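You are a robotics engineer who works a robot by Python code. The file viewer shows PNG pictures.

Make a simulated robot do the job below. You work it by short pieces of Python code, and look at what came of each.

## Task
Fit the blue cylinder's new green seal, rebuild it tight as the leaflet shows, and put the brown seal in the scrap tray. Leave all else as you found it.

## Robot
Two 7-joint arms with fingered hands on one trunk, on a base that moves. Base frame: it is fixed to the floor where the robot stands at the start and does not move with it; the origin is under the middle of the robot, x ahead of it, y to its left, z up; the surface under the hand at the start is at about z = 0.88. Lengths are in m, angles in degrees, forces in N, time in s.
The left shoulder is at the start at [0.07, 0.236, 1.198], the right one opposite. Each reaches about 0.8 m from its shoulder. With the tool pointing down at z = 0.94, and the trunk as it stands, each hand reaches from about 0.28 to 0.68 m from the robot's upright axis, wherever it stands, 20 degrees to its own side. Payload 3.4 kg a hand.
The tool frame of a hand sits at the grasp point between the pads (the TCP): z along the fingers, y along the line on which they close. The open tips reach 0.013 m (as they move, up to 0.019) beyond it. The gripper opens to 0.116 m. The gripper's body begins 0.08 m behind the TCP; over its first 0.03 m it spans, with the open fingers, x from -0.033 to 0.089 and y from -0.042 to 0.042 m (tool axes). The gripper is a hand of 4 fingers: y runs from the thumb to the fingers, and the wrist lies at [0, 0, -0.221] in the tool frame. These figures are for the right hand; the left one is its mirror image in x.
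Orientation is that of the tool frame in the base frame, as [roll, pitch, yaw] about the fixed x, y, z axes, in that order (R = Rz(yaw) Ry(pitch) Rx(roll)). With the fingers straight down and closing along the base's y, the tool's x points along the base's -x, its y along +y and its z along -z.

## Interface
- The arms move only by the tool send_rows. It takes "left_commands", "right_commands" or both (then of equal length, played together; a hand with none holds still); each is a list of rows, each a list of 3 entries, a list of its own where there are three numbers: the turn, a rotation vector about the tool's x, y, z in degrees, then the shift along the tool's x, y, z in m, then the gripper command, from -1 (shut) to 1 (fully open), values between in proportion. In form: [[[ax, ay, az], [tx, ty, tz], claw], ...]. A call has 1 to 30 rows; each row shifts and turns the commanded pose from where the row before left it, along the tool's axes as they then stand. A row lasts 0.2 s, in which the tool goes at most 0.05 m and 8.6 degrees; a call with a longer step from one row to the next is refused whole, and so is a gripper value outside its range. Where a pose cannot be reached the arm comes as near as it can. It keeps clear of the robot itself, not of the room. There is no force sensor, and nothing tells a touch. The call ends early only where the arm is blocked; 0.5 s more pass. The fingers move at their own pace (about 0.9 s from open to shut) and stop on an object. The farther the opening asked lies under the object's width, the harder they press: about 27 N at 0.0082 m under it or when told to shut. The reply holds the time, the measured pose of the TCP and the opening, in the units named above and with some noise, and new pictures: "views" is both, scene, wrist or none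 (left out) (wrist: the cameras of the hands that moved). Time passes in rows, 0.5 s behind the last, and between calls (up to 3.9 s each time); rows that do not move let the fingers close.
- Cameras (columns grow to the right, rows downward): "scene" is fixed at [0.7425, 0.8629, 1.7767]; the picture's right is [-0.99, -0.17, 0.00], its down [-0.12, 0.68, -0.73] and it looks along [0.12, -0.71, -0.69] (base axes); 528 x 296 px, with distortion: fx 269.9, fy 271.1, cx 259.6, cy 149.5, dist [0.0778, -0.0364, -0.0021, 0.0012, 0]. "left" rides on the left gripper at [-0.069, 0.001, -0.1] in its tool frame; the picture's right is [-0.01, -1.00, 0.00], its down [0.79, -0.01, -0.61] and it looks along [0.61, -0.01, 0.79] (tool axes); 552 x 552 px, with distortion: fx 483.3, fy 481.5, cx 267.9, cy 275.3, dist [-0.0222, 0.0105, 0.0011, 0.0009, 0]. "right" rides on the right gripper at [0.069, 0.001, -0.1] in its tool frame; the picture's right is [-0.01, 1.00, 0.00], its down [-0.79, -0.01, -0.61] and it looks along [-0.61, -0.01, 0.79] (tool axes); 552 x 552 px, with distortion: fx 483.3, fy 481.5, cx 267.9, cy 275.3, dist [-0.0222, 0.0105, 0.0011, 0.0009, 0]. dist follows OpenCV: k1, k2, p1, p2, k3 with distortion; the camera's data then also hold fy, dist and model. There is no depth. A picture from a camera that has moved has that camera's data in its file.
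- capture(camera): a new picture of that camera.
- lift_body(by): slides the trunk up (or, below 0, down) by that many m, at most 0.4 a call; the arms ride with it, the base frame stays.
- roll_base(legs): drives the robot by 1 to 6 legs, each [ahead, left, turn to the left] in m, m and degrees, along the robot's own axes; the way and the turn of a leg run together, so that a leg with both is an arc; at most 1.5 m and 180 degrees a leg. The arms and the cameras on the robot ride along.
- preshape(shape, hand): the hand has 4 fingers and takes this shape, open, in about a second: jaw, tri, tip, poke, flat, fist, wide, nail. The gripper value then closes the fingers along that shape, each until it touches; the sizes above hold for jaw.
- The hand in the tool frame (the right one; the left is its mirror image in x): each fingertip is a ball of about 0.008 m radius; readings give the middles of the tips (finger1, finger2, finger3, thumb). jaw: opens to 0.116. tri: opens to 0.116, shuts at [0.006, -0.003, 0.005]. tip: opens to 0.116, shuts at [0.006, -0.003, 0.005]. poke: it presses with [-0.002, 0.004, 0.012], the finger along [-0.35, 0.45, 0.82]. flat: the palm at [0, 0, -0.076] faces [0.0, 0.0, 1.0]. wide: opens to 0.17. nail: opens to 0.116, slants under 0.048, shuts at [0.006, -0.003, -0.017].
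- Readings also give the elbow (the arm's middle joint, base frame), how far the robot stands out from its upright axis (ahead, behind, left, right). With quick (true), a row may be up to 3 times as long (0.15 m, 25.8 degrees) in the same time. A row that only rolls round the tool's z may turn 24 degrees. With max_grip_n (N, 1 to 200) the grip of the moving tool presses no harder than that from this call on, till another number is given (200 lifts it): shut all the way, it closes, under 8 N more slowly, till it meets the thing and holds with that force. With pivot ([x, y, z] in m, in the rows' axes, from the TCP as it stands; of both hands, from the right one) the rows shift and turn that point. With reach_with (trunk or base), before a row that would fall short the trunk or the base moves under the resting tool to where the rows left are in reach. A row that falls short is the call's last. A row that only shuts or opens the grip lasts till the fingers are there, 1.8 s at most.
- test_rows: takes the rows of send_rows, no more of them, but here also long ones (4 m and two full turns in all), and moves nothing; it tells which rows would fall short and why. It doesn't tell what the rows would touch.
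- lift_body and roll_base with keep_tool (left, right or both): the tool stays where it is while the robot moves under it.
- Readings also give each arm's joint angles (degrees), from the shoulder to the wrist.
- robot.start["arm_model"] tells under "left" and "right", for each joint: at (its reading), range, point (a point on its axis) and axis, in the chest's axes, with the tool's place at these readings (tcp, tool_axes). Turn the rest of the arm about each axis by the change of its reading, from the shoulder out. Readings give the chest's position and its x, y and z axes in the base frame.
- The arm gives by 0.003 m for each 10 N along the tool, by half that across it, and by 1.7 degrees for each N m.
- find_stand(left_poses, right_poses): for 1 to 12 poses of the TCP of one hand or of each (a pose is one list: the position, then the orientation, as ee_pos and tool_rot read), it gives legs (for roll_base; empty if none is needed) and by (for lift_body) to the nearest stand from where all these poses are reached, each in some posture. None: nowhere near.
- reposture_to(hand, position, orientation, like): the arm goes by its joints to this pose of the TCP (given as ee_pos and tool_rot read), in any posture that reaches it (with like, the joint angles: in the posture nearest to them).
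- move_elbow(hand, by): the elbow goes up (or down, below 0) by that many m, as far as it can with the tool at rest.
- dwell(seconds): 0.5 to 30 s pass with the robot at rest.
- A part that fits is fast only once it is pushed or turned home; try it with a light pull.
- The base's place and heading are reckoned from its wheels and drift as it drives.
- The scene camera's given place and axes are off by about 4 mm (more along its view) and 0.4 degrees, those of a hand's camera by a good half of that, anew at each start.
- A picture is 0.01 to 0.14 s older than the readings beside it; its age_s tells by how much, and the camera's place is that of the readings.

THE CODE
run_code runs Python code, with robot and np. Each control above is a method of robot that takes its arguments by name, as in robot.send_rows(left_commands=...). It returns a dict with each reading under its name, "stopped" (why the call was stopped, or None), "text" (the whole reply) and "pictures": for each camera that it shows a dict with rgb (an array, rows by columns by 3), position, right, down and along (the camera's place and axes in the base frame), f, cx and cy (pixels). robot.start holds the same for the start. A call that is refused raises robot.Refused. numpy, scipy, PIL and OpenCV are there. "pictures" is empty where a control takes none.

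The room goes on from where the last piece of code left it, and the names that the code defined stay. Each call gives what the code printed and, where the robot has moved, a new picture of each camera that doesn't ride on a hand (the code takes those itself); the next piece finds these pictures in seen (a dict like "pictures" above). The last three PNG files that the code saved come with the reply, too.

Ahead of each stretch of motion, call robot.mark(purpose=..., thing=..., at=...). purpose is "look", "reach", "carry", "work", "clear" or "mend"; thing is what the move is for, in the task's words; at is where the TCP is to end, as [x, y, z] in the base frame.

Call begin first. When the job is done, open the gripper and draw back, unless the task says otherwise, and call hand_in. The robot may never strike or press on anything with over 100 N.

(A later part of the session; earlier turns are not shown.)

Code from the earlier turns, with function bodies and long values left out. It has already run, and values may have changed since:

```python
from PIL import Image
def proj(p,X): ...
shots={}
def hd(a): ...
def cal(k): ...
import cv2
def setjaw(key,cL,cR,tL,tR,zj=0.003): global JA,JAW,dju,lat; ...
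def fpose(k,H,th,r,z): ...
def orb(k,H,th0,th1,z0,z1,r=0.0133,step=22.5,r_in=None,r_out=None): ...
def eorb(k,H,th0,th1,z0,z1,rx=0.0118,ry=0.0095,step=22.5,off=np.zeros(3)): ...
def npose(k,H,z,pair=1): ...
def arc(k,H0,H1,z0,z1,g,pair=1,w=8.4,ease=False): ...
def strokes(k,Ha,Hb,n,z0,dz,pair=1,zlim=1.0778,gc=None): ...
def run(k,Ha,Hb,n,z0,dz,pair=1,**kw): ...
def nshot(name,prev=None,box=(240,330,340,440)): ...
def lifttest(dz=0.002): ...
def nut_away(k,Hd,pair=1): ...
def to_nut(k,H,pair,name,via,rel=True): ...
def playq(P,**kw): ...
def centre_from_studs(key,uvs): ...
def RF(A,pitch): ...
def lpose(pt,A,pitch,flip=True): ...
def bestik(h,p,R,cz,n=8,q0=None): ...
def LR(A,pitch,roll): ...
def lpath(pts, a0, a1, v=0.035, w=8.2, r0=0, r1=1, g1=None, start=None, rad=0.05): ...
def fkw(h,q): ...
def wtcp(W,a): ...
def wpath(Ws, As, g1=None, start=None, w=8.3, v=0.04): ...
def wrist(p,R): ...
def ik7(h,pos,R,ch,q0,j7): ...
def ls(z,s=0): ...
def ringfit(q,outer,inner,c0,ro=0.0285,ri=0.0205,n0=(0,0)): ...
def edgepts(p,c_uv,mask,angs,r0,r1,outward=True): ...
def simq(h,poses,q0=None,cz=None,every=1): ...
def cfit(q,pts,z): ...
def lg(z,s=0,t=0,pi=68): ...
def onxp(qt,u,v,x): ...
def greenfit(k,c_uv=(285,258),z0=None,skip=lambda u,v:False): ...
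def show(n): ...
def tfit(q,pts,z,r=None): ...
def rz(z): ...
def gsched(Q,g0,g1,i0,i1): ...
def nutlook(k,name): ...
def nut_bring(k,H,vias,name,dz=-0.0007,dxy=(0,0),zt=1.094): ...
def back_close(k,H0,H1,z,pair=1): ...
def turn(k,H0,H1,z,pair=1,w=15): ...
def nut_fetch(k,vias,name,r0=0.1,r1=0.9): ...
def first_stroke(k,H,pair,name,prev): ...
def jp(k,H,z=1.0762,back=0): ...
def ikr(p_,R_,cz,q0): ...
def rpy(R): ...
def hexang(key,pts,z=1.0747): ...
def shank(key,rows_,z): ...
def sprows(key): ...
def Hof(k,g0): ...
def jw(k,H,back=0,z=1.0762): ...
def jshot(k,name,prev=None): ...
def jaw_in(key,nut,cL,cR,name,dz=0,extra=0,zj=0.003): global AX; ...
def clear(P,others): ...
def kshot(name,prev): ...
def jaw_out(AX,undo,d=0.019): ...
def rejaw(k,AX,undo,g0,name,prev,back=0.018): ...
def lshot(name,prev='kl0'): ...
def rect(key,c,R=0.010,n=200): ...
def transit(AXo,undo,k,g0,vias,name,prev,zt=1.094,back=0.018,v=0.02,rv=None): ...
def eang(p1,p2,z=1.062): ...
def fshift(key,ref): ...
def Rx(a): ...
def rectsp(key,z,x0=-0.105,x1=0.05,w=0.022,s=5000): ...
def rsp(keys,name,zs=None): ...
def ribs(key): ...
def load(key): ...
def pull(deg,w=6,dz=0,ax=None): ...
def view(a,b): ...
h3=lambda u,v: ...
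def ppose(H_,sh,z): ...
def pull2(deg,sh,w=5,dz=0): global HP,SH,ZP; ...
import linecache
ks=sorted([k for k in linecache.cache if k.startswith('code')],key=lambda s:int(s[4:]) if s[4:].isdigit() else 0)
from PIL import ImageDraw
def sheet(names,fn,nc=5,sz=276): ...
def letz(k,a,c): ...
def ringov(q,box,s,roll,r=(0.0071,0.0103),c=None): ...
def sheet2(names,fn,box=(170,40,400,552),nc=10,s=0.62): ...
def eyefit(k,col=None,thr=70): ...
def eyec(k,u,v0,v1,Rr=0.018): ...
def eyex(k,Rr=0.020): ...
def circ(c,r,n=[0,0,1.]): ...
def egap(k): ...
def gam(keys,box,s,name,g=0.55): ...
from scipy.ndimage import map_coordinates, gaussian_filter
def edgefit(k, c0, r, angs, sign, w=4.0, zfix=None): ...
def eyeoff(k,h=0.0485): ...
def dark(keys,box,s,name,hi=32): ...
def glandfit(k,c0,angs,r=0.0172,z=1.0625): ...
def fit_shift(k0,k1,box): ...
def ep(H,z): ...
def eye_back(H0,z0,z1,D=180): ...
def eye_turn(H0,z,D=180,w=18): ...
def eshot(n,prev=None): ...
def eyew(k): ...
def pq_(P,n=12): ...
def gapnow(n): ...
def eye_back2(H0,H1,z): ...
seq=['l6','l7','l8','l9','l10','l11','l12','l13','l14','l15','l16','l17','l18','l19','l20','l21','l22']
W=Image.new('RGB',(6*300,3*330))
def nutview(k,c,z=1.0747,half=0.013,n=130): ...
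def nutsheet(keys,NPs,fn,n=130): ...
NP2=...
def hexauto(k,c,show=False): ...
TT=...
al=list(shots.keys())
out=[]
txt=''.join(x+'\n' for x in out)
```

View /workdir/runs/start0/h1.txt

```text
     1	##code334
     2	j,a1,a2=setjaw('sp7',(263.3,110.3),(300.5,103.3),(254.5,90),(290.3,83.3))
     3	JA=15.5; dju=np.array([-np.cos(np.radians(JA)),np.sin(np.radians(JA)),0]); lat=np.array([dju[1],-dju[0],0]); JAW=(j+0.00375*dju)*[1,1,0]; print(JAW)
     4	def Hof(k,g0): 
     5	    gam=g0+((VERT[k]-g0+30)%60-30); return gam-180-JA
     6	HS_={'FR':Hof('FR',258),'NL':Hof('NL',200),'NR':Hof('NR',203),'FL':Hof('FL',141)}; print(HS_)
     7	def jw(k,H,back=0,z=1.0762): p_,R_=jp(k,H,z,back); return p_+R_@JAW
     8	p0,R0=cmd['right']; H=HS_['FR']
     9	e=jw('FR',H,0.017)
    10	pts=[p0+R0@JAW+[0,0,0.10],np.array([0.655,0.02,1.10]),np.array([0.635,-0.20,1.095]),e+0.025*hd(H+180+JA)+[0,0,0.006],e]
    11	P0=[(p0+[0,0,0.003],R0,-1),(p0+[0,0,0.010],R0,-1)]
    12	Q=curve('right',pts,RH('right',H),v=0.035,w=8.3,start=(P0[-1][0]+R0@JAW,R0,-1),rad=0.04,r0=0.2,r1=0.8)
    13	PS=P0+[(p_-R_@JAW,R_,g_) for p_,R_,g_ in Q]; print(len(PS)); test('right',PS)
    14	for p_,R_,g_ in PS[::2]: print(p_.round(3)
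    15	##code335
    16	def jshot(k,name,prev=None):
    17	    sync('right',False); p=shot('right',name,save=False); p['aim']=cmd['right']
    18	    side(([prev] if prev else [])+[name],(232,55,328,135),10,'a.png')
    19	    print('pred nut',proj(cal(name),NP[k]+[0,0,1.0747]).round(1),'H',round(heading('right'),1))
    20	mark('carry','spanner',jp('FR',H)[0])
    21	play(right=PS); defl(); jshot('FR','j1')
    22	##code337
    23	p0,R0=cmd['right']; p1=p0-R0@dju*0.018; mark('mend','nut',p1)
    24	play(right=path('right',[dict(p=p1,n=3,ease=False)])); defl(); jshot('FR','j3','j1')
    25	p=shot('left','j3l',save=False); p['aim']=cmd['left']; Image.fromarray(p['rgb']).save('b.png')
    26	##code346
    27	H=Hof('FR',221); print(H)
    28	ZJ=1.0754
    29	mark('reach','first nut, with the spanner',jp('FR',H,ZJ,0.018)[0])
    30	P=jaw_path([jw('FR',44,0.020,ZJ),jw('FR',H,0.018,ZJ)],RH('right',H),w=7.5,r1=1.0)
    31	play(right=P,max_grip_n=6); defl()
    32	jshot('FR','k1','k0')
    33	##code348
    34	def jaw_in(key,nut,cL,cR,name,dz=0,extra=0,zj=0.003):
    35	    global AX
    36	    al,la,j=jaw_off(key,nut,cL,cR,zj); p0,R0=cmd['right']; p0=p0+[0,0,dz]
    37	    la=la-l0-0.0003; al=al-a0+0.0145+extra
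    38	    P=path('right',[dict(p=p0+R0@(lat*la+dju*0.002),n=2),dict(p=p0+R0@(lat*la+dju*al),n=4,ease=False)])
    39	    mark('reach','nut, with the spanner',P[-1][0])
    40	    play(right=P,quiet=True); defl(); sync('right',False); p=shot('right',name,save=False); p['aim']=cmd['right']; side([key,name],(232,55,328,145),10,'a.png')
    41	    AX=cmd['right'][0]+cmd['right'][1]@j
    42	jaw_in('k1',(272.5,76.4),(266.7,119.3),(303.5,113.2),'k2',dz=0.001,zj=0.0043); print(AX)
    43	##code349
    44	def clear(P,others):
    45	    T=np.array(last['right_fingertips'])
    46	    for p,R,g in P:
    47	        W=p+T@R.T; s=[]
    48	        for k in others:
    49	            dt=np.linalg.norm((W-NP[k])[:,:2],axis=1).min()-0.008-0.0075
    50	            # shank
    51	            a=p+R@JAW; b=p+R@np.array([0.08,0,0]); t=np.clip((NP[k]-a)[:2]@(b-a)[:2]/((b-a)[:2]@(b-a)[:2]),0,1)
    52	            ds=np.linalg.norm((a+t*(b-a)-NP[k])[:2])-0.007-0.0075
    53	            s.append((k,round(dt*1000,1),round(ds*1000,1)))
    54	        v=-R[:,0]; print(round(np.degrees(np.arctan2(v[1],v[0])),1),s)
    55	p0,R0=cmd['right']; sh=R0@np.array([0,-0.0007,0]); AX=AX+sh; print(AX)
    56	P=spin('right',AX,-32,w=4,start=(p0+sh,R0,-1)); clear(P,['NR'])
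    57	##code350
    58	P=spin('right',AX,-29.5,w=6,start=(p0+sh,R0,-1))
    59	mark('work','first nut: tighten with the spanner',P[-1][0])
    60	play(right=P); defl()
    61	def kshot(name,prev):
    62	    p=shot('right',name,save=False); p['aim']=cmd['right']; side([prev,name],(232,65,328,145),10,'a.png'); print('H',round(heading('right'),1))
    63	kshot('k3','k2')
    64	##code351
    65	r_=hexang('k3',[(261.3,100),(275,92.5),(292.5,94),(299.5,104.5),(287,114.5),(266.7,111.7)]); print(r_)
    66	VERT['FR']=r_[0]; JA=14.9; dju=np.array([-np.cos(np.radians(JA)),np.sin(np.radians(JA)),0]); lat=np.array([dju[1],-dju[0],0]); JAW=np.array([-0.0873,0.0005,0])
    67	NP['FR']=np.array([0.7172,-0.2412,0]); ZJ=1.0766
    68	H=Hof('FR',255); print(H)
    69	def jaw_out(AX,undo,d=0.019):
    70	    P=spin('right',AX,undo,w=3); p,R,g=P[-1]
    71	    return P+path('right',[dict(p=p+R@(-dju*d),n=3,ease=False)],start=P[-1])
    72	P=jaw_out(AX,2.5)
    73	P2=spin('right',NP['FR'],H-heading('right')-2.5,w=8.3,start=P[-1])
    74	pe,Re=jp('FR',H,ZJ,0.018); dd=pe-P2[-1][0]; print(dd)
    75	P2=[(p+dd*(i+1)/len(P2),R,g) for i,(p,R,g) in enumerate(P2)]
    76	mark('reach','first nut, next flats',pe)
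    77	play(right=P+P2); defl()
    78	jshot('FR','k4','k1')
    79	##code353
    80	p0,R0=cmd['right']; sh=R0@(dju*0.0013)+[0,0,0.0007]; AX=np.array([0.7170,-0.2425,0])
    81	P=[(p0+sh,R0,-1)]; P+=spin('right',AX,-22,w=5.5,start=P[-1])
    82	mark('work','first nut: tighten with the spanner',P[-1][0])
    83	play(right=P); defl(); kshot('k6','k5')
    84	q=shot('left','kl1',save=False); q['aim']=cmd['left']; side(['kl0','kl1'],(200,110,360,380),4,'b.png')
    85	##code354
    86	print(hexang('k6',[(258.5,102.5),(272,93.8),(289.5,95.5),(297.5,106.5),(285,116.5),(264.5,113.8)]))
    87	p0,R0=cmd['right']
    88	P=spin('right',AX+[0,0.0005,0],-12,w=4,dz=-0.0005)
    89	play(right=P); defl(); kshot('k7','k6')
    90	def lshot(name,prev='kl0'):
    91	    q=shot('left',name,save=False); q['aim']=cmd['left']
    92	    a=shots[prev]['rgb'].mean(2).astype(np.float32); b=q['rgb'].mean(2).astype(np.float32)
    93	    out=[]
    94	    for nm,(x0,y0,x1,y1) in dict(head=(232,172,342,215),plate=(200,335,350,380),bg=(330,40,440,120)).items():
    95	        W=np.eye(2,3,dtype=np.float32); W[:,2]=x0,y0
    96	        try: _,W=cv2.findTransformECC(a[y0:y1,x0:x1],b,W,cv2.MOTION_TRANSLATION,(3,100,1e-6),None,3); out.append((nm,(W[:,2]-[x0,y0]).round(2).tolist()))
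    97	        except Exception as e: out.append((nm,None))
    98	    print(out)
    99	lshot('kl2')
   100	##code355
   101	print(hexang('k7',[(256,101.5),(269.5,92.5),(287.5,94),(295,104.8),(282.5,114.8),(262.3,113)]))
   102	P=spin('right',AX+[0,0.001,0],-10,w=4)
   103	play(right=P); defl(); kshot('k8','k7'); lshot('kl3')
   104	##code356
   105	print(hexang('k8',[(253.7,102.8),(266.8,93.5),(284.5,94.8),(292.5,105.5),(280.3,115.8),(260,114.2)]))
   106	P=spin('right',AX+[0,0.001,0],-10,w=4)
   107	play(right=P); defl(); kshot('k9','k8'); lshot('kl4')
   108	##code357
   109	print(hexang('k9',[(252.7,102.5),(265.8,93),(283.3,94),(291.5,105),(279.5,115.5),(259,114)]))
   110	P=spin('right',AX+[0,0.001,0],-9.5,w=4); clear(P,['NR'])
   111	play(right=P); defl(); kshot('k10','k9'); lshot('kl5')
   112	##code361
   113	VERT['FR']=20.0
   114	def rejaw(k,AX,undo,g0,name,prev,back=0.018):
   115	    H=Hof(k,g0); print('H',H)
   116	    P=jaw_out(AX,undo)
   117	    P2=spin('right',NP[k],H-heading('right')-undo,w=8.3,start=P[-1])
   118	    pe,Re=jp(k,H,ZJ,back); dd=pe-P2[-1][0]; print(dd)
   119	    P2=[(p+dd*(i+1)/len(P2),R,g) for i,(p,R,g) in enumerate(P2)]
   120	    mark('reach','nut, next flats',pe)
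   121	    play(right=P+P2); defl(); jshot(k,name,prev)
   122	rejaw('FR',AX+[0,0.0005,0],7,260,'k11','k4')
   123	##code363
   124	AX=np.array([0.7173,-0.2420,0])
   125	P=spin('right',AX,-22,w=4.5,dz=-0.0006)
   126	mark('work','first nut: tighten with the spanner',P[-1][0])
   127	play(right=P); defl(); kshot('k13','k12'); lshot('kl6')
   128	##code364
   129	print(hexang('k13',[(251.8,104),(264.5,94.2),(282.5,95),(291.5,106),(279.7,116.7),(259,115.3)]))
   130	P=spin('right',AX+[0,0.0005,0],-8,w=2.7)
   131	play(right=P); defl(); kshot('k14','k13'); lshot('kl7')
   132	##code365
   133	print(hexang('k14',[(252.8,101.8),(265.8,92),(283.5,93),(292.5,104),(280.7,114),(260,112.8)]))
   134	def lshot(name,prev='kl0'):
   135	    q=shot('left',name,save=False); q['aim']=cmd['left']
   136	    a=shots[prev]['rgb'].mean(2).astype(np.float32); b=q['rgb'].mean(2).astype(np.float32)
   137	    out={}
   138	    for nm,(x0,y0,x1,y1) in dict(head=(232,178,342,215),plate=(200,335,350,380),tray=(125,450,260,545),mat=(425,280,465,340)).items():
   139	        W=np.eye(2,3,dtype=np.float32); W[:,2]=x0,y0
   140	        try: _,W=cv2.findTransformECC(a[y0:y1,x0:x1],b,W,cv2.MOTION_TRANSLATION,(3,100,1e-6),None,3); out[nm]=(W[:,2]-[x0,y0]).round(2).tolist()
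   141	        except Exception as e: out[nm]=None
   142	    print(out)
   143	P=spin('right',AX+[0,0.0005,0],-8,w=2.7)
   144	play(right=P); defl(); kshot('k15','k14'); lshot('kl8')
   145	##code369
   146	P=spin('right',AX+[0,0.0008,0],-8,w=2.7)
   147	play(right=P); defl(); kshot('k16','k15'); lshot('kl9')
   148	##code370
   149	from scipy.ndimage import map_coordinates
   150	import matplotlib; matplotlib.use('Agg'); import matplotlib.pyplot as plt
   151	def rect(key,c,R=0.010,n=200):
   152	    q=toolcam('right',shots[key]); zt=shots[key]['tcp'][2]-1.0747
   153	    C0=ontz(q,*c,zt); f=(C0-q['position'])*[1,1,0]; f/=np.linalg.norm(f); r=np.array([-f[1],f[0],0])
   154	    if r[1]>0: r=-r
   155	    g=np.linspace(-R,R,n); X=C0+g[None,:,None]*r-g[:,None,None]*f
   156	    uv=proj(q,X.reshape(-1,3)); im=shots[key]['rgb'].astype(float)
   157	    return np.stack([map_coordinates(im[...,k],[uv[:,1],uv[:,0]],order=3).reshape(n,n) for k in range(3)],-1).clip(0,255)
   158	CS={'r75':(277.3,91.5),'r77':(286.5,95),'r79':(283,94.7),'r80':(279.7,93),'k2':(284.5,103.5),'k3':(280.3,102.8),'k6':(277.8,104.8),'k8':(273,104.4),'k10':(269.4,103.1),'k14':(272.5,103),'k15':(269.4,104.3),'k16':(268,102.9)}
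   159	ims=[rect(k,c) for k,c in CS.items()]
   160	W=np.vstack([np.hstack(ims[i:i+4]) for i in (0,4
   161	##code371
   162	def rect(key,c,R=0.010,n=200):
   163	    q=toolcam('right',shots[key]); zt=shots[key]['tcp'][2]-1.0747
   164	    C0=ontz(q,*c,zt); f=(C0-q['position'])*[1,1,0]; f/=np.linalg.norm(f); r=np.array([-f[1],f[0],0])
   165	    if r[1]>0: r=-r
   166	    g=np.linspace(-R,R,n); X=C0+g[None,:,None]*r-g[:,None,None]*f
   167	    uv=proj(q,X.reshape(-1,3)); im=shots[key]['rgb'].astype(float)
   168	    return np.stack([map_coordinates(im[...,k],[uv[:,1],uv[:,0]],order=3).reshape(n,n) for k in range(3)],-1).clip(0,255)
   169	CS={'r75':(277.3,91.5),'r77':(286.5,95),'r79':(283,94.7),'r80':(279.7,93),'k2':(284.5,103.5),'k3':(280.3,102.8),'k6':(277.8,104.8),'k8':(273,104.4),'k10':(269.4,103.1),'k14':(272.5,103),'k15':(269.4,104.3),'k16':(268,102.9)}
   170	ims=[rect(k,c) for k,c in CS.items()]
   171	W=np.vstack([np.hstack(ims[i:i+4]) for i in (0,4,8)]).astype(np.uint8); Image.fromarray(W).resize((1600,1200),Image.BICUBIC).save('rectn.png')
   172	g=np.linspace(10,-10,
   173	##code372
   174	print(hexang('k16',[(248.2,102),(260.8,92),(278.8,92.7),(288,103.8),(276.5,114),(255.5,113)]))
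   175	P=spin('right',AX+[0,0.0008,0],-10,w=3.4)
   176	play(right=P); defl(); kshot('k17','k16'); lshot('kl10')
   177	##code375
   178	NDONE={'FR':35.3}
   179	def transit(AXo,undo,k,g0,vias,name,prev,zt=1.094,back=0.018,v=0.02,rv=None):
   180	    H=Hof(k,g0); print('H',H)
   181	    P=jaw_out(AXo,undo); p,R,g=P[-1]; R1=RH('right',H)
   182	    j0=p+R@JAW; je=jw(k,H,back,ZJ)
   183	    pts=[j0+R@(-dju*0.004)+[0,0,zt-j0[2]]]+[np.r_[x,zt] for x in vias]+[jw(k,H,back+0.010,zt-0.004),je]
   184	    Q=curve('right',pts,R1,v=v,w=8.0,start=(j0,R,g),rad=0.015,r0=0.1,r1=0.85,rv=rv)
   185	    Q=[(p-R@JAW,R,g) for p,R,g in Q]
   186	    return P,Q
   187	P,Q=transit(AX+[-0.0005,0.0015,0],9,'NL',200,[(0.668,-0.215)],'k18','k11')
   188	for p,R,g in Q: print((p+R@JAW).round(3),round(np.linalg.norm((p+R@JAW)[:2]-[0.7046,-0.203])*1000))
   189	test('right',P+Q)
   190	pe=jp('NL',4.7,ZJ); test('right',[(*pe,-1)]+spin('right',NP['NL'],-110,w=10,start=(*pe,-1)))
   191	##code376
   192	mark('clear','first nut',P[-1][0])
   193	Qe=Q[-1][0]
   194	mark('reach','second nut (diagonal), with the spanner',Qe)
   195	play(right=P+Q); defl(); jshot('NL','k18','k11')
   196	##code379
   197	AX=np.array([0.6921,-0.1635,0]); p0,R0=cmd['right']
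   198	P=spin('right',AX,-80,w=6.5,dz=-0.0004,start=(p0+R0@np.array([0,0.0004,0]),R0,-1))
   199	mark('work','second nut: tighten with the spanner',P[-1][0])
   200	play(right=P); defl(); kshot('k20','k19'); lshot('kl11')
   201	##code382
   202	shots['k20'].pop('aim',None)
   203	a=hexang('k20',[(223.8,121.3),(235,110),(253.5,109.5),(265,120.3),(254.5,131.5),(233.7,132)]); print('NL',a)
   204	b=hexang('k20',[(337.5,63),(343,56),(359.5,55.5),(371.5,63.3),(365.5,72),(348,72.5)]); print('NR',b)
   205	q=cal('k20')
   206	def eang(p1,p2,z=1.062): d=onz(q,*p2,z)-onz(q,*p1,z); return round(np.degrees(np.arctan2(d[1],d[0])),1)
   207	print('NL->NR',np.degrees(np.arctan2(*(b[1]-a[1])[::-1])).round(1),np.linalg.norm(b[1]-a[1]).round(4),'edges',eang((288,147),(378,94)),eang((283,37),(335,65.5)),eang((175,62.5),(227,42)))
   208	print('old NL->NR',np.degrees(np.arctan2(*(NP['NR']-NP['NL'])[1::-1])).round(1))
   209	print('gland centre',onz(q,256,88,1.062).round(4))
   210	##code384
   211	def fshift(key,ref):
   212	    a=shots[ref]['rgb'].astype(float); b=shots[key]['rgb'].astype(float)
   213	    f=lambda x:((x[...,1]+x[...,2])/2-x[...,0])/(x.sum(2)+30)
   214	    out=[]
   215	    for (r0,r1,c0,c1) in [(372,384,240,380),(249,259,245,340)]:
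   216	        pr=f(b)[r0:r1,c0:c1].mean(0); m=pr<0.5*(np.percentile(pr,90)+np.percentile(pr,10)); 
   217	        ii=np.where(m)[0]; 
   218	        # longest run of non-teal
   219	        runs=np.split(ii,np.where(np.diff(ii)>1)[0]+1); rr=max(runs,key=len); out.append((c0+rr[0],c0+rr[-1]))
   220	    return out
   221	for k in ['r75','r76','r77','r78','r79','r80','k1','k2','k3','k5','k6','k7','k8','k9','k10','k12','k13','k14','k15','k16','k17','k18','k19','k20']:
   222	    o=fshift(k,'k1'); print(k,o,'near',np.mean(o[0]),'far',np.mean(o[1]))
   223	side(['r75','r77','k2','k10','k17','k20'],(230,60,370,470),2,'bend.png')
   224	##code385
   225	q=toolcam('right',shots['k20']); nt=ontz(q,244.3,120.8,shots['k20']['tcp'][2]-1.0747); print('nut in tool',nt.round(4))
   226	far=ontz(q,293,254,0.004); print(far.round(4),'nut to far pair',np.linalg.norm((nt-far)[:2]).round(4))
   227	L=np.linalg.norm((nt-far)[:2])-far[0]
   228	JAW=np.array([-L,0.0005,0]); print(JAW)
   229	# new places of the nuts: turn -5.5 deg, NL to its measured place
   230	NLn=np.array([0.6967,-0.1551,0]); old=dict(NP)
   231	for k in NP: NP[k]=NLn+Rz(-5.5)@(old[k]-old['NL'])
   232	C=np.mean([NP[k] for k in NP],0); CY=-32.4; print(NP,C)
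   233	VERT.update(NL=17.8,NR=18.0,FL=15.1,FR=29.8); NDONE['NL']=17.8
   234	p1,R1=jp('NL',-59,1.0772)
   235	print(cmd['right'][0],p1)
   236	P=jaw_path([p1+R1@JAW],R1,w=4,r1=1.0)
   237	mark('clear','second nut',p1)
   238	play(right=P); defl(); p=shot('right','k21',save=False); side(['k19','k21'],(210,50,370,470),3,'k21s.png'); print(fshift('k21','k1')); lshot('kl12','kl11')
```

View /workdir/runs/start0/h2.txt

```text
     1	##code405
     2	j,a1,a2=setjaw('k30',(260,110.3),(297,103),(250,89.7),(285.8,82.8))
     3	JA=16.8; dju=np.array([-np.cos(np.radians(JA)),np.sin(np.radians(JA)),0]); lat=np.array([dju[1],-dju[0],0]); JAW=(j+0.00375*dju)*[1,1,0]; print(JAW)
     4	for k in NP: NP[k]=NP[k]+[-0.0005,0.0003,0]
     5	ZJ=1.0758; H=Hof('NR',258); print(H)
     6	p0,R0=cmd['right']; e=jw('NR',H,0.018,ZJ)
     7	pts=[p0+R0@JAW+[0,0,0.10],np.array([0.655,0.02,1.10]),np.array([0.630,-0.20,1.097]),e+0.016*hd(H+180+JA)+[0,0,0.010],e]
     8	P=[(p0+[0,0,d],R0,-1.0) for d in (0.003,0.010)]
     9	Q=curve('right',pts,RH('right',H),v=0.035,w=8,start=(P[-1][0]+R0@JAW,R0,-1),rad=0.03,r0=0.2,r1=0.8)
    10	P+=[(p-R@JAW,R,g) for p,R,g in Q]; print(len(P))
    11	mark('carry','spanner to the third nut',P[-1][0])
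    12	play(right=P); defl(); jshot('NR','k31','k11')
    13	##code406
    14	print(hexang('k31',[(247.7,70),(261,62.5),(277.5,64),(284,74),(271.3,82),(252.7,80)]))
    15	jaw_off('k31',(265.7,71.9),(260.2,112),(297.3,105.3),0.0038)
    16	print(AM['right']['range']); print(cmd['right'][0],best(shots['k31'])[0],last['chest position'])
    17	pe=jp('NR',61.2,ZJ); test('right',[(*pe,-1)]+spin('right',NP['NR'],-135,w=8,start=(*pe,-1)))
    18	clear(spin('right',NP['NR'],-150,w=30,start=(*pe,-1)),['FR','NL'])
    19	##code407
    20	jaw_in('k31',(265.7,71.9),(260.2,112),(297.3,105.3),'k32',zj=0.0038,extra=0.0004,dz=-0.0011); print(AX,NP['NR'],fshift('k32','k1'))
    21	q=shot('left','kl14',save=False); q['aim']=cmd['left']
    22	##code408
    23	AX=np.array([0.6656,-0.2044,0]); KN=[33]
    24	def load(key):
    25	    o=fshift(key,'k1'); return round((np.mean(o[0])-N0)*110+(np.mean(o[1])-F0)*88),np.mean(o[0])-N0,np.mean(o[1])-F0
    26	N0,F0=290.0,286.0
    27	def pull(deg,w=6,dz=0,ax=None):
    28	    P=spin('right',AX if ax is None else ax,-deg,w=w,dz=dz); play(right=P,quiet=True)
    29	    key='k%d'%KN[0]; KN[0]+=1; p=shot('right',key,save=False,n=3); L=load(key); e=cmd['right'][1].T@(p['tcp']-cmd['right'][0])*1000
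    30	    print(key,'H',round(heading('right'),1),'load',L,'arm',e.round(1)); return key,L[0]
    31	def view(a,b): 
    32	    side([a,b],(222,70,328,145),9,'a.png'); rsp([a,b],'b.png')
    33	mark('work','third nut: tighten with the spanner',jp('NR',-20,ZJ)[0])
    34	key,L=pull(35,w=7)
    35	while L<1500 and heading('right')>-60: key,L=pull(18 if L<600 else 10)
    36	view('k32',key); lshot('kl15','kl14')
    37	##code409
    38	k0_=key
    39	while heading('right')>-92:
    40	    Lp=L; key,L=pull(9,w=4.5)
    41	    if L>2700 or L-Lp>600: break
    42	view(k0_,key); lshot('kl16','kl14'); clear([(*cmd['right'],-1)],['NL'])
    43	##code410
    44	print(hexang('k39',[(245.3,97),(258,87.8),(276,88.5),(285,99.5),(273.5,109),(252.8,108.5)]),hexang('k41',[(242.8,96.5),(255.5,86.8),(273,87.2),(282.5,98),(271,108),(250.3,107.5)]))
    45	k0_=key; key,L=pull(4,w=2); view(k0_,key); lshot('kl17','kl14')
    46	##code411
    47	NDONE['NR']=6.2; VERT['NR']=6.2; VERT['FL']=14.7; NP['NR']=np.array([0.666,-0.2038,0])
    48	P,Q=transit(AX+[0.0005,0.0008,0],8,'FL',135,[(0.665,-0.155),(0.70,-0.142)],'','')
    49	for p,R,g in Q: print((p+R@JAW).round(3),round(np.linalg.norm((p+R@JAW)[:2]-[0.705,-0.195])*1000))
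    50	clear(Q[-3:]+[(*jp('FL',Hof('FL',135),ZJ),-1)],['NL'])
    51	test('right',P+Q)
    52	pe=jp('FL',-62,ZJ); S_=[(*pe,-1)]+spin('right',NP['FL'],-80,w=5,start=(*pe,-1)); test('right',S_)
    53	for cz in (1.157,1.22,1.28): print(cz,[ (H_,)+ikr(*jp('FL',H_,ZJ),cz,[113,12,-106,61,115,-91,11])[1:] for H_ in (-105,-110,-115,-120,-125,-130)])
    54	##code412
    55	for i in range(0,62):
    56	    s=''.join(linecache.cache['code%d'%i][2])
    57	    if 'roll_base' in s or 'def uw' in s: print('###',i); print(s[:1300])
    58	print(touw(np.array([0.2262,0.1476,0])),robot.start.get('stands out'),robot.start.get('robot x, y, heading'))
    59	for i in range(0,345):
    60	    s=''.join(linecache.cache['code%d'%i][2])
    61	    for l in s.split('\n'):
    62	        if 'lift_body' in l: print(i,l[:160])
    63	S0=robot.start['pictures']['scene']; Image.fromarray(S0['rgb']).resize((1584,888),Image.BICUBIC).save('start_scene.png')
    64	##code413
    65	h3=lambda u,v:((u+0.5)/3-0.5,(v+0.5)/3-0.5)
    66	print('table front edge',[touw(onz(S0,*h3(u,v),0.8785)).round(3) for u,v in ((1143,338),(1000,610),(866,872))])
    67	for z in (0.10,0.15,0.2,0.25): print(z,'base front',[onz(S0,*h3(u,v),z).round(3) for u,v in ((1096,720),(1100,780),(1112,850))],'top', [onz(S0,*h3(u,v),z).round(3) for u,v in ((1115,690),(1140,800),(1388,860))])
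    68	print('leg/lower shelf',[touw(onz(S0,*h3(u,v),z)).round(3) for u,v,z in ((1028,618,0.0),(1028,618,0.1))])
    69	s=shot('scene','ks2',save=False); crop(s,(280,170,440,296),7,'ks2c.png',grid=20)
    70	##code414
    71	mark('clear','third nut',P[-1][0])
    72	mark('reach','fourth nut, with the spanner',Q[-1][0])
    73	Qa=Q[:6]; pl,Rl,g=Qa[-1]; Qa[-1]=(np.r_[pl[:2],1.094],Rl,g)
    74	play(right=P+Qa); defl(); p=shot('right','k43',save=False,n=2); p['aim']=cmd['right']; q=shot('left','kl18',save=False); q['aim']=cmd['left']
    75	rsp(['k32','k43'],'b.png')
    76	ok=last['right_grip_width']>0.006; print(ok)
    77	if ok:
    78	    r=rd(robot.roll_base(legs=[[0.02,0.10,0]],keep_tool='both')); print(r['text'])
    79	    sync('right'); sync('left'); p=shot('right','k44',save=False,n=2); p['aim']=cmd['right']; lshot('kl19','kl18'); side(['k43','k44'],(130,20,420,552),2,'a.png')
    80	##code415
    81	sync('right',False); p=shot('right','k44'); p['aim']=cmd['right']; q=shot('left','kl19'); q['aim']=cmd['left']; lshot('kl19','kl14'); s=shot('scene','ks3',save=False); crop(s,(270,90,370,180),10,'ks3c.png',grid=10)
    82	##code416
    83	R_=cal('k44'); L_=cal('kl19')
    84	rg,e=tri([(R_,419.5,386),(L_,371.5,332.5)]); print('ring',rg.round(4),e, onz(R_,419.5,386,0.8875).round(4))
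    85	a=onz(R_,436,377,0.884); b=onz(R_,474,351,0.884); print(a.round(4),b.round(4),np.degrees(np.arctan2(*(b-a)[[1,0]])))
    86	jl=onz(L_,361,297,0.884); rl=onz(L_,371.5,332.5,0.8875); print(jl.round(4),rl.round(4),np.degrees(np.arctan2(*(jl-rl)[[1,0]])))
    87	for k in ['k30','k32','k37','k39','k40','k41','k42','k2','k10','k17','k18']:
    88	    T=np.array(shots[k]['tips'])*1000; print(k,'y',T[:,1].round(1),'z',T[:,2].round(1))
    89	crop(shots['kl19'],(325,280,405,360),12,'kl19c.png',grid=10)
    90	side(['k32','k39','k41','k42','k17'],(255,325,350,425),4,'near.png')
    91	##code417
    92	for k in ['r99','r101','r71','sp7','k29','k30']:
    93	    T=np.array(shots[k]['tips'])*1000; print(k,'y',T[:,1].round(1),'z',T[:,2].round(1),fshift(k,'k1'))
    94	side(['r99','r101','k30'],(235,215,350,425),5,'near2.png')
    95	hs=-119; rg=np.array([0.6143,-0.172,0]); cor=np.array([0.6065,-0.2375,0])
    96	print('corner along',((cor-rg)@hd(hs)).round(4),'lateral',((cor-rg)@hd(hs+90)).round(4))
    97	for d in (0.078,0.10): print(ikr(rg+d*hd(hs)+[0,0,0.87],RH('right',hs),1.157,last['right_joint angles']))
    98	##code418
    99	g0=rg+0.088*hd(hs)
   100	mark('mend','fallen spanner',g0+[0,0,0.8695])
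   101	rd(robot.preshape(shape='nail',hand='right')); grip['right']=1.0; sync('right',False)
   102	P=curve('right',[[0.59,-0.10,1.09],g0+[-0.025,0.015,1.02],g0+[-0.004,0.002,0.95],g0+[0,0,0.897]],RH('right',hs),G(0.024),v=0.035,r1=0.6,rad=0.05)
   103	for p,R,g in P: print(p.round(3),round(np.linalg.norm(p[:2]-[0.705,-0.195])*1000),round((g+1)*58))
   104	test('right',P)
   105	##code419
   106	play(right=P); sync('right',False); p=shot('right','k45'); p['aim']=cmd['right']
   107	##code420
   108	q=toolcam('right',shots['k45']); zt=0.8968-0.8838
   109	X=np.array([ontz(q,u,v,zt) for u,v in ((260.5,236),(265,325),(274,470),(277.5,540))])*1000; c=np.polyfit(X[:,0],X[:,1],1); print(X.round(1),c[1],np.degrees(c[0]))
   110	print('E top',ontz(q,265,320,zt).round(4),'G bottom',ontz(q,275,479,zt).round(4))
   111	print('plate edge',[ontz(q,u,v,0.8968-0.8885).round(4) for u,v in ((166,484),(100,478),(20,470))],ontz(q,186,495,0.0175).round(4))
   112	q2=toolcam('right',shots['r92']); z2=0.8706-0.8838
   113	X2=np.array([ontz(q2,u,v,z2) for u,v in ((288,146),(286,230),(286,380),(283,540))])*1000; c2=np.polyfit(X2[:,0],X2[:,1],1); print(c2[1],np.degrees(c2[0]),'E',ontz(q2,286,226,z2).round(4),'G',ontz(q2,286,384,z2).round(4))
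   114	##code421
   115	p0,R0=cmd['right']; p1=p0+R0@np.array([0.0075,0.0054,0]); R1=Rz(3.3)@R0
   116	P=path('right',[dict(p=[p1[0],p1[1],0.886],R=R1,n=2),dict(p=[p1[0],p1[1],0.875],n=1),dict(p=[p1[0],p1[1],0.8690],n=2)])
   117	play(right=P,quiet=True); defl(); p=shot('right','k46',save=False,n=2)
   118	pz=np.array([p1[0],p1[1],0.8697])
   119	play(right=[(pz,R1,grip['right'])]+[(pz,R1,-1.0)]*3,max_grip_n=6); defl(); p=shot('right','k47',save=False,n=2)
   120	side(['k46','k47','r93'],(150,40,420,552),2,'a.png')
   121	##code422
   122	p0,R0=cmd['right']; HB=-108.6; RMID=RIB_GRASP4[0]*[1,1,0]+0.0033*hd(70); RB=RMID+0.009*hd(HB)
   123	P=[(p0+[0,0,d],R0,-1.0) for d in (0.0015,0.003,0.005,0.009,0.016,0.024)]
   124	P2=curve('right',[uw(0.565,0.0,0.902),RB+0.02*hd(HB)+[0,0,0.903],RB+[0,0,0.892]],RH('right',HB),v=0.03,r0=0.05,r1=0.5,start=P[-1],rad=0.04)
   125	print(len(P2),touw(p0).round(3))
   126	play(right=P); tips(); p=shot('right','k48',n=1,save=False)
   127	Ty=np.abs(np.array(last['right_fingertips'])[:,1])
   128	if Ty.min()>0.008:
   129	    mark('mend','spanner to the ribs',RB+[0,0,0.886]); play(right=P2); tips(); sync('right',False); p=shot('right','k49',n=2); p['aim']=cmd['right']
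   130	else: crop(p,(150,40,420,552),2,'a.png')
   131	##code423
   132	p0,R0=cmd['right']; pl=np.array([p0[0],p0[1],0.8862]); p2=p0+R0@np.array([0.019,0,0])
   133	P=[(pl+[0,0,0.002],R0,-1.0),(pl,R0,-1.0),(pl,R0,G(0.012)),(pl,R0,G(0.024)),(pl+[0,0,0.01],R0,G(0.032))]+path('right',[dict(p=[p2[0],p2[1],0.918],g=G(0.05),n=2)],start=(pl+[0,0,0.01],R0,G(0.032)))
   134	play(right=P,quiet=True)
   135	rd(robot.preshape(shape='tri',hand='right')); grip['right']=1.0; sync('right',False)
   136	mark('reach','spanner',[p2[0],p2[1],0.9015])
   137	play(right=path('right',[dict(p=[p2[0],p2[1],0.913],g=G(0.05),n=2),dict(p=[p2[0],p2[1],0.9025],g=G(0.024),n=3)])); sync('right',False); defl()
   138	p=shot('right','k50',save=False); p['aim']=cmd['right']; rsp(['k30','k50'],'rsp4.png'); print(ribs('k50'))
   139	##code424
   140	p0,R1=cmd['right']; p1=p0+R1@np.array([0.0015,-0.0006,0.0003]); GS=G(0.008)
   141	play(right=[(p1,R1,G(0.019)),(p1,R1,G(0.019)),(p1,R1,G(0.0155)),(p1,R1,GS),(p1,R1,GS)],max_grip_n=6); defl()
   142	p=shot('right','k51',save=False); p['aim']=cmd['right']; rsp(['k30','k51'],'rsp5.png'); print(ribs('k51'),fshift('k51','k1'))
   143	crop(p,(235,70,325,130),12,'k51c.png',grid=5)
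   144	##code425
   145	p0,R1=cmd['right']; p1=p0-[0,0,0.0008]
   146	mark('mend','spanner',p1)
   147	play(right=[(p0,R1,G(0.013)),(p0,R1,G(0.019)),(p1,R1,G(0.019)),(p1,R1,G(0.019)),(p1,R1,G(0.0155)),(p1,R1,GS),(p1,R1,GS)],max_grip_n=6); defl()
   148	p=shot('right','k52',save=False); p['aim']=cmd['right']; rsp(['k30','k52'],'rsp6.png'); print(ribs('k52'),fshift('k52','k1'))
   149	crop(p,(235,70,325,130),12,'k52c.png',grid=5)
   150	##code426
   151	j,a1,a2=setjaw('k52',(259.5,108.3),(297,102.3),(250.3,88),(285.5,82.3))
   152	JA=16.2; dju=np.array([-np.cos(np.radians(JA)),np.sin(np.radians(JA)),0]); lat=np.array([dju[1],-dju[0],0]); JAW=(j+0.00375*dju)*[1,1,0]; print(JAW)
   153	p0,R0=cmd['right']; H=Hof('FL',135); print(H); NP['FL']=np.array([0.7447,-0.1850,0])
   154	mark('carry','spanner to the fourth nut',jp('FL',H,ZJ,0.018)[0])
   155	play(right=[(p0+[0,0,d],R0,GS) for d in (0.003,0.010,0.022)],quiet=True); defl()
   156	assert last['right_grip_width']>0.006
   157	r=rd(robot.lift_body(by=0.13)); print(r['stopped'],r['chest position']); sync('right',False); sync('left',False)
   158	p0,R0=cmd['right']; e=jw('FL',H,0.018,ZJ)
   159	pts=[np.array([0.665,0.02,1.095]),np.array([0.70,-0.125,1.096]),e+0.012*hd(H+180+JA)+[0,0,0.012],e]
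   160	Q=curve('right',pts,RH('right',H),v=0.028,w=8,start=(p0+R0@JAW,R0,GS),rad=0.03,r0=0.05,r1=0.7)
   161	P=[(p-R@JAW,R,g) for p,R,g in Q]
   162	for p,R,g in Q: print(p.round(3),end=' ')
   163	play(right=P); defl(); jshot('FL','k53','k31'); rsp(['k52','k53'],'b.png'); q=shot('l
   164	##code427
   165	print(hexang('k53',[(243.8,64.8),(257.5,57.5),(273.7,59.5),(280,69.3),(267.3,77),(248.7,74.7)]))
   166	pe=jp('FL',-61.5,ZJ); S_=[(*pe,GS)]+[(*jp('FL',H_,ZJ),GS) for H_ in range(-70,-132,-4)]; test('right',S_)
   167	jaw_in('k53',(261.7,66.9),(259.3,109.7),(295,103.3),'k54',zj=0.0035,extra=0.0003,dz=-0.0004); print(AX,NP['FL'],fshift('k54','k1'))
   168	##code428
   169	AX=np.array([0.7454,-0.1862,0]); KN=[55]; N0,F0=290.0,286.0
   170	p0,R0=cmd['right']; JW=R0.T@((AX-p0)*[1,1,0]); ZP=p0[2]; HP=heading('right'); SH=0.0; print(JW)
   171	def ppose(H_,sh,z): R=RH('right',H_); return (AX-R@JW+R@np.array([0,sh,0]))*[1,1,0]+[0,0,z],R
   172	def pull2(deg,sh,w=5,dz=0):
   173	    global HP,SH,ZP
   174	    n=max(1,int(np.ceil(abs(deg)/w)))
   175	    P=[(*ppose(HP-deg*(i+1)/n,SH+(sh-SH)*(i+1)/n,ZP+dz*(i+1)/n),GS) for i in range(n)]
   176	    play(right=P,quiet=True); HP-=deg; SH=sh; ZP+=dz
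   177	    key='k%d'%KN[0]; KN[0]+=1; p=shot('right',key,save=False,n=3); L=load(key); e=cmd['right'][1].T@(p['tcp']-cmd['right'][0])*1000
   178	    print(key,'H',round(HP,1),'sh',round(SH*1000,1),'load',L,'arm',e.round(1),'tips z',[round(t[2]*1000,1) for t in last['right_fingertips']]); return key,L[0]
   179	mark('work','fourth nut: tighten with the spanner',ppose(-110,0,ZP)[0])
   180	key,L=pull2(13,0.0005)
   181	while L<1700 and HP>-116: key,L=pull2(min(14 if L<500 else 8,HP+119),min(0.005,0.005*(max(L,0)+200)/2500))
   182	view('k54',key)
   183	##code429
   184	print(hexang('k55',[(241.5,95),(254,85.5),(271.5,86),(281,96.5),(270,106.5),(249.7,106)]))
   185	play(right=[(*cmd['right'],GS)]*2,max_grip_n=2,quiet=True); defl()
   186	p=shot('right','k56',save=False,n=3); KN=[57]; print(load('k56'),fshift('k55','k1'),fshift('k56','k1')); view('k55','k56'); lshot('kl21','kl20')
   187	##code430
   188	mark('clear','fourth nut',ppose(-65,0,ZP)[0])
   189	key,L=pull2(-5.5,0.0003,w=1.4,dz=-0.0005); print(fshift(key,'k1')); view('k56',key)
   190	##code431
   191	P=[(*ppose(HP+d,0.0002,ZP),GS) for d in (0.5,1.0)]; play(right=P,quiet=True,max_grip_n=2); HP+=1.0; SH=0.0002
   192	play(right=[(*cmd['right'],GS)],quiet=True,max_grip_n=5)
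   193	k0_=key; key,L=pull2(-2.2,0.0,w=1.1); print(fshift(key,'k1')); view('k54',key)
   194	
```

```python
TL={'el0':1301.9,'el1':1304.1,'el2':1306.5,'el3':1308.2,'el4':1313.5,'el6':1320.9,'el7':1322.5,'el8':1323.4,'el9':1324.2,'el10':1325.7,'el11':1328.7,'el12':1331.4,'el13':1337.8,'el14':1346,'el15':1350,'el16':1354,'el17':1361,'el18':1368,'el19':1376,'el20':1384,'el21a':1388,'el21':1394,'el22':1396,'el23':1398}
def prof(k):
    q=cal(k); H=np.degrees(np.arctan2(*(q['position']-NP2['NL'])[[1,0]])); s=np.linspace(-0.010,0.010,400)
    zs=np.linspace(1.0705,1.0725,5); pr_=0
    for z in zs:
        P=NP2['NL']+0.005*hd(H)+s[:,None]*hd(H+90)+[0,0,z]; uv=proj(q,P); pr_=pr_+np.stack([map_coordinates(np.sqrt(shots[k]['rgb'][...,c].astype(float)),[uv[:,1],uv[:,0]],order=1) for c in range(3)],1)
    return pr_/5,H
rows=[]
for k in TL:
    p_,H=prof(k); rows.append(np.repeat((p_[None]**2).clip(0,255)**0.6*255**0.4,14,0))
im=Image.fromarray(np.vstack(rows).astype(np.uint8)).resize((1600,len(TL)*42),Image.BICUBIC); d=ImageDraw.Draw(im)
for i,k in enumerate(TL): d.text((2,i*42+14),'%s %.0f'%(k,TL[k]),fill='yellow')
for x in range(-10,11): d.line([(800+x*80,0),(800+x*80,6)],fill='red')
im.save('a.png')
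```

```text
at 1398 s; pictures: a.png
```

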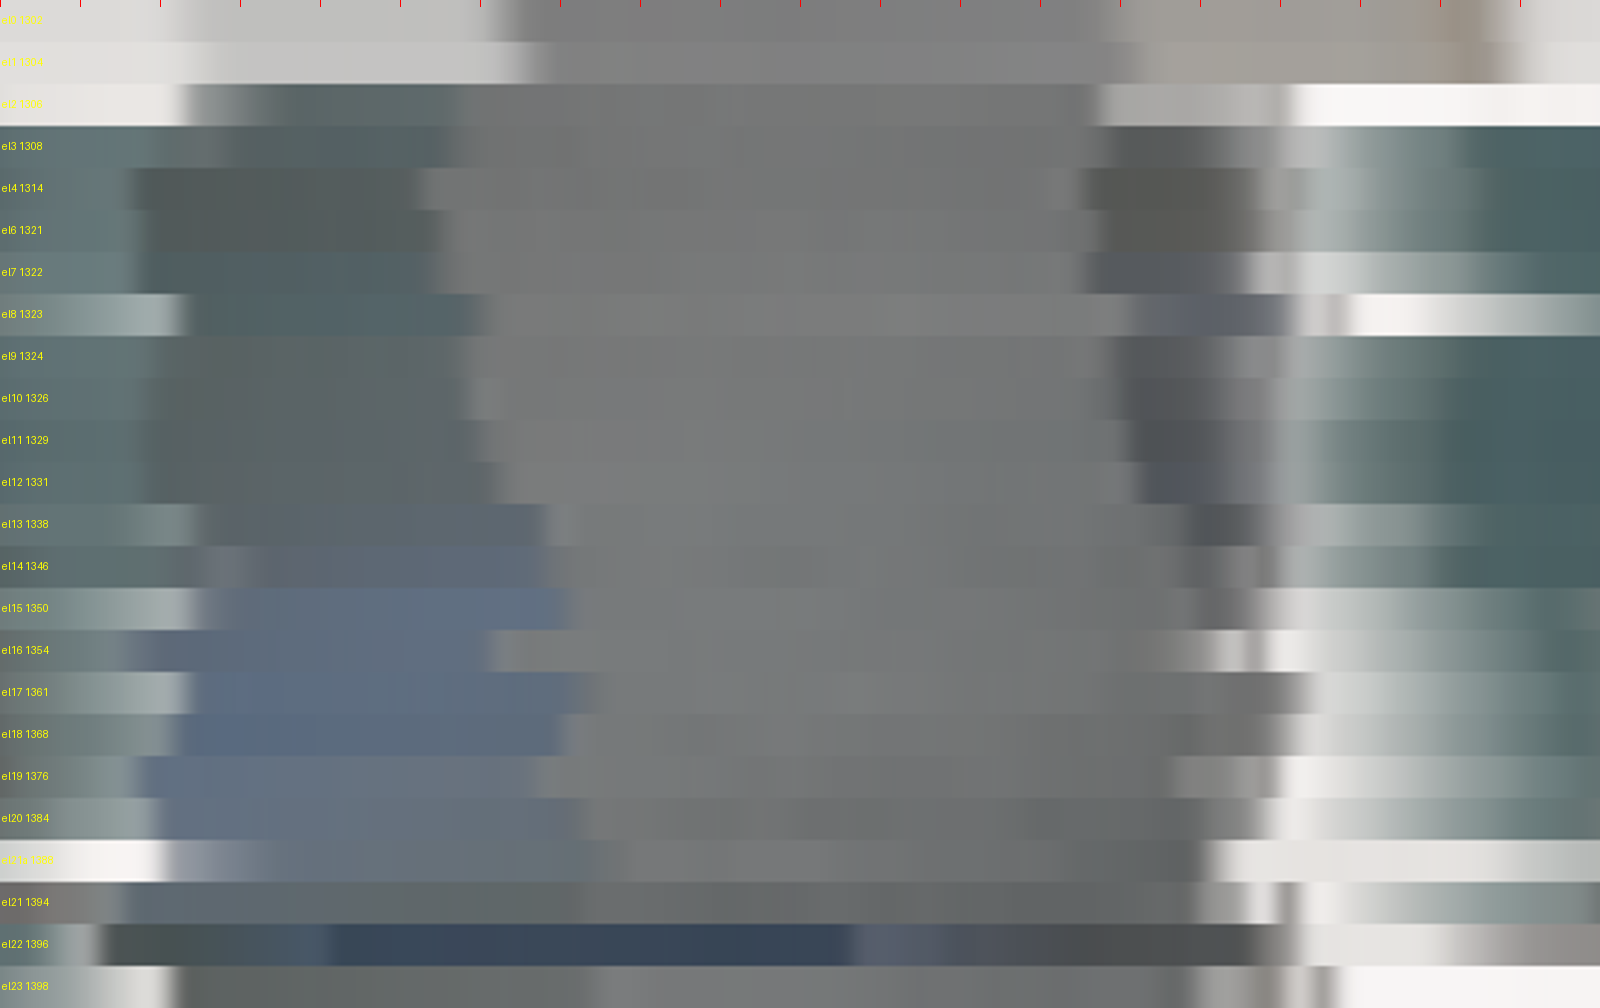

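```python
def dump(a,b,fn,L=800):
    out=[]
    for k in ks:
        n=int(k[4:]) if k[4:].isdigit() else 0
        if a<=n<=b:
            s=''.join(linecache.cache[k][2]).strip()
            if 'play' in s or 'pull' in s or 'stroke' in s or 'nut' in s: out.append('##'+k+'\n'+s[:L])
    txt='\n'.join(out); print(fn,len(txt)); open(fn,'w').write(txt)
dump(74,140,'h1.txt',520); dump(141,175,'h2.txt',700); dump(272,323,'h3.txt',520)
print([k for k in shots if shots[k].get('hand') and k[0] in 'rl'][:12])
sheet(['r1','l1','l2','r2','r3','r4','r5','r6'],'a.png',nc=4,sz=460)
```

```text
h1.txt 20132
h2.txt 12137
h3.txt 11438
['r1', 'l1', 'l2', 'r2', 'r3', 'r4', 'r5', 'r6', 'r7', 'r8', 'r9', 'r10']
at 1398 s; pictures: a.png
```

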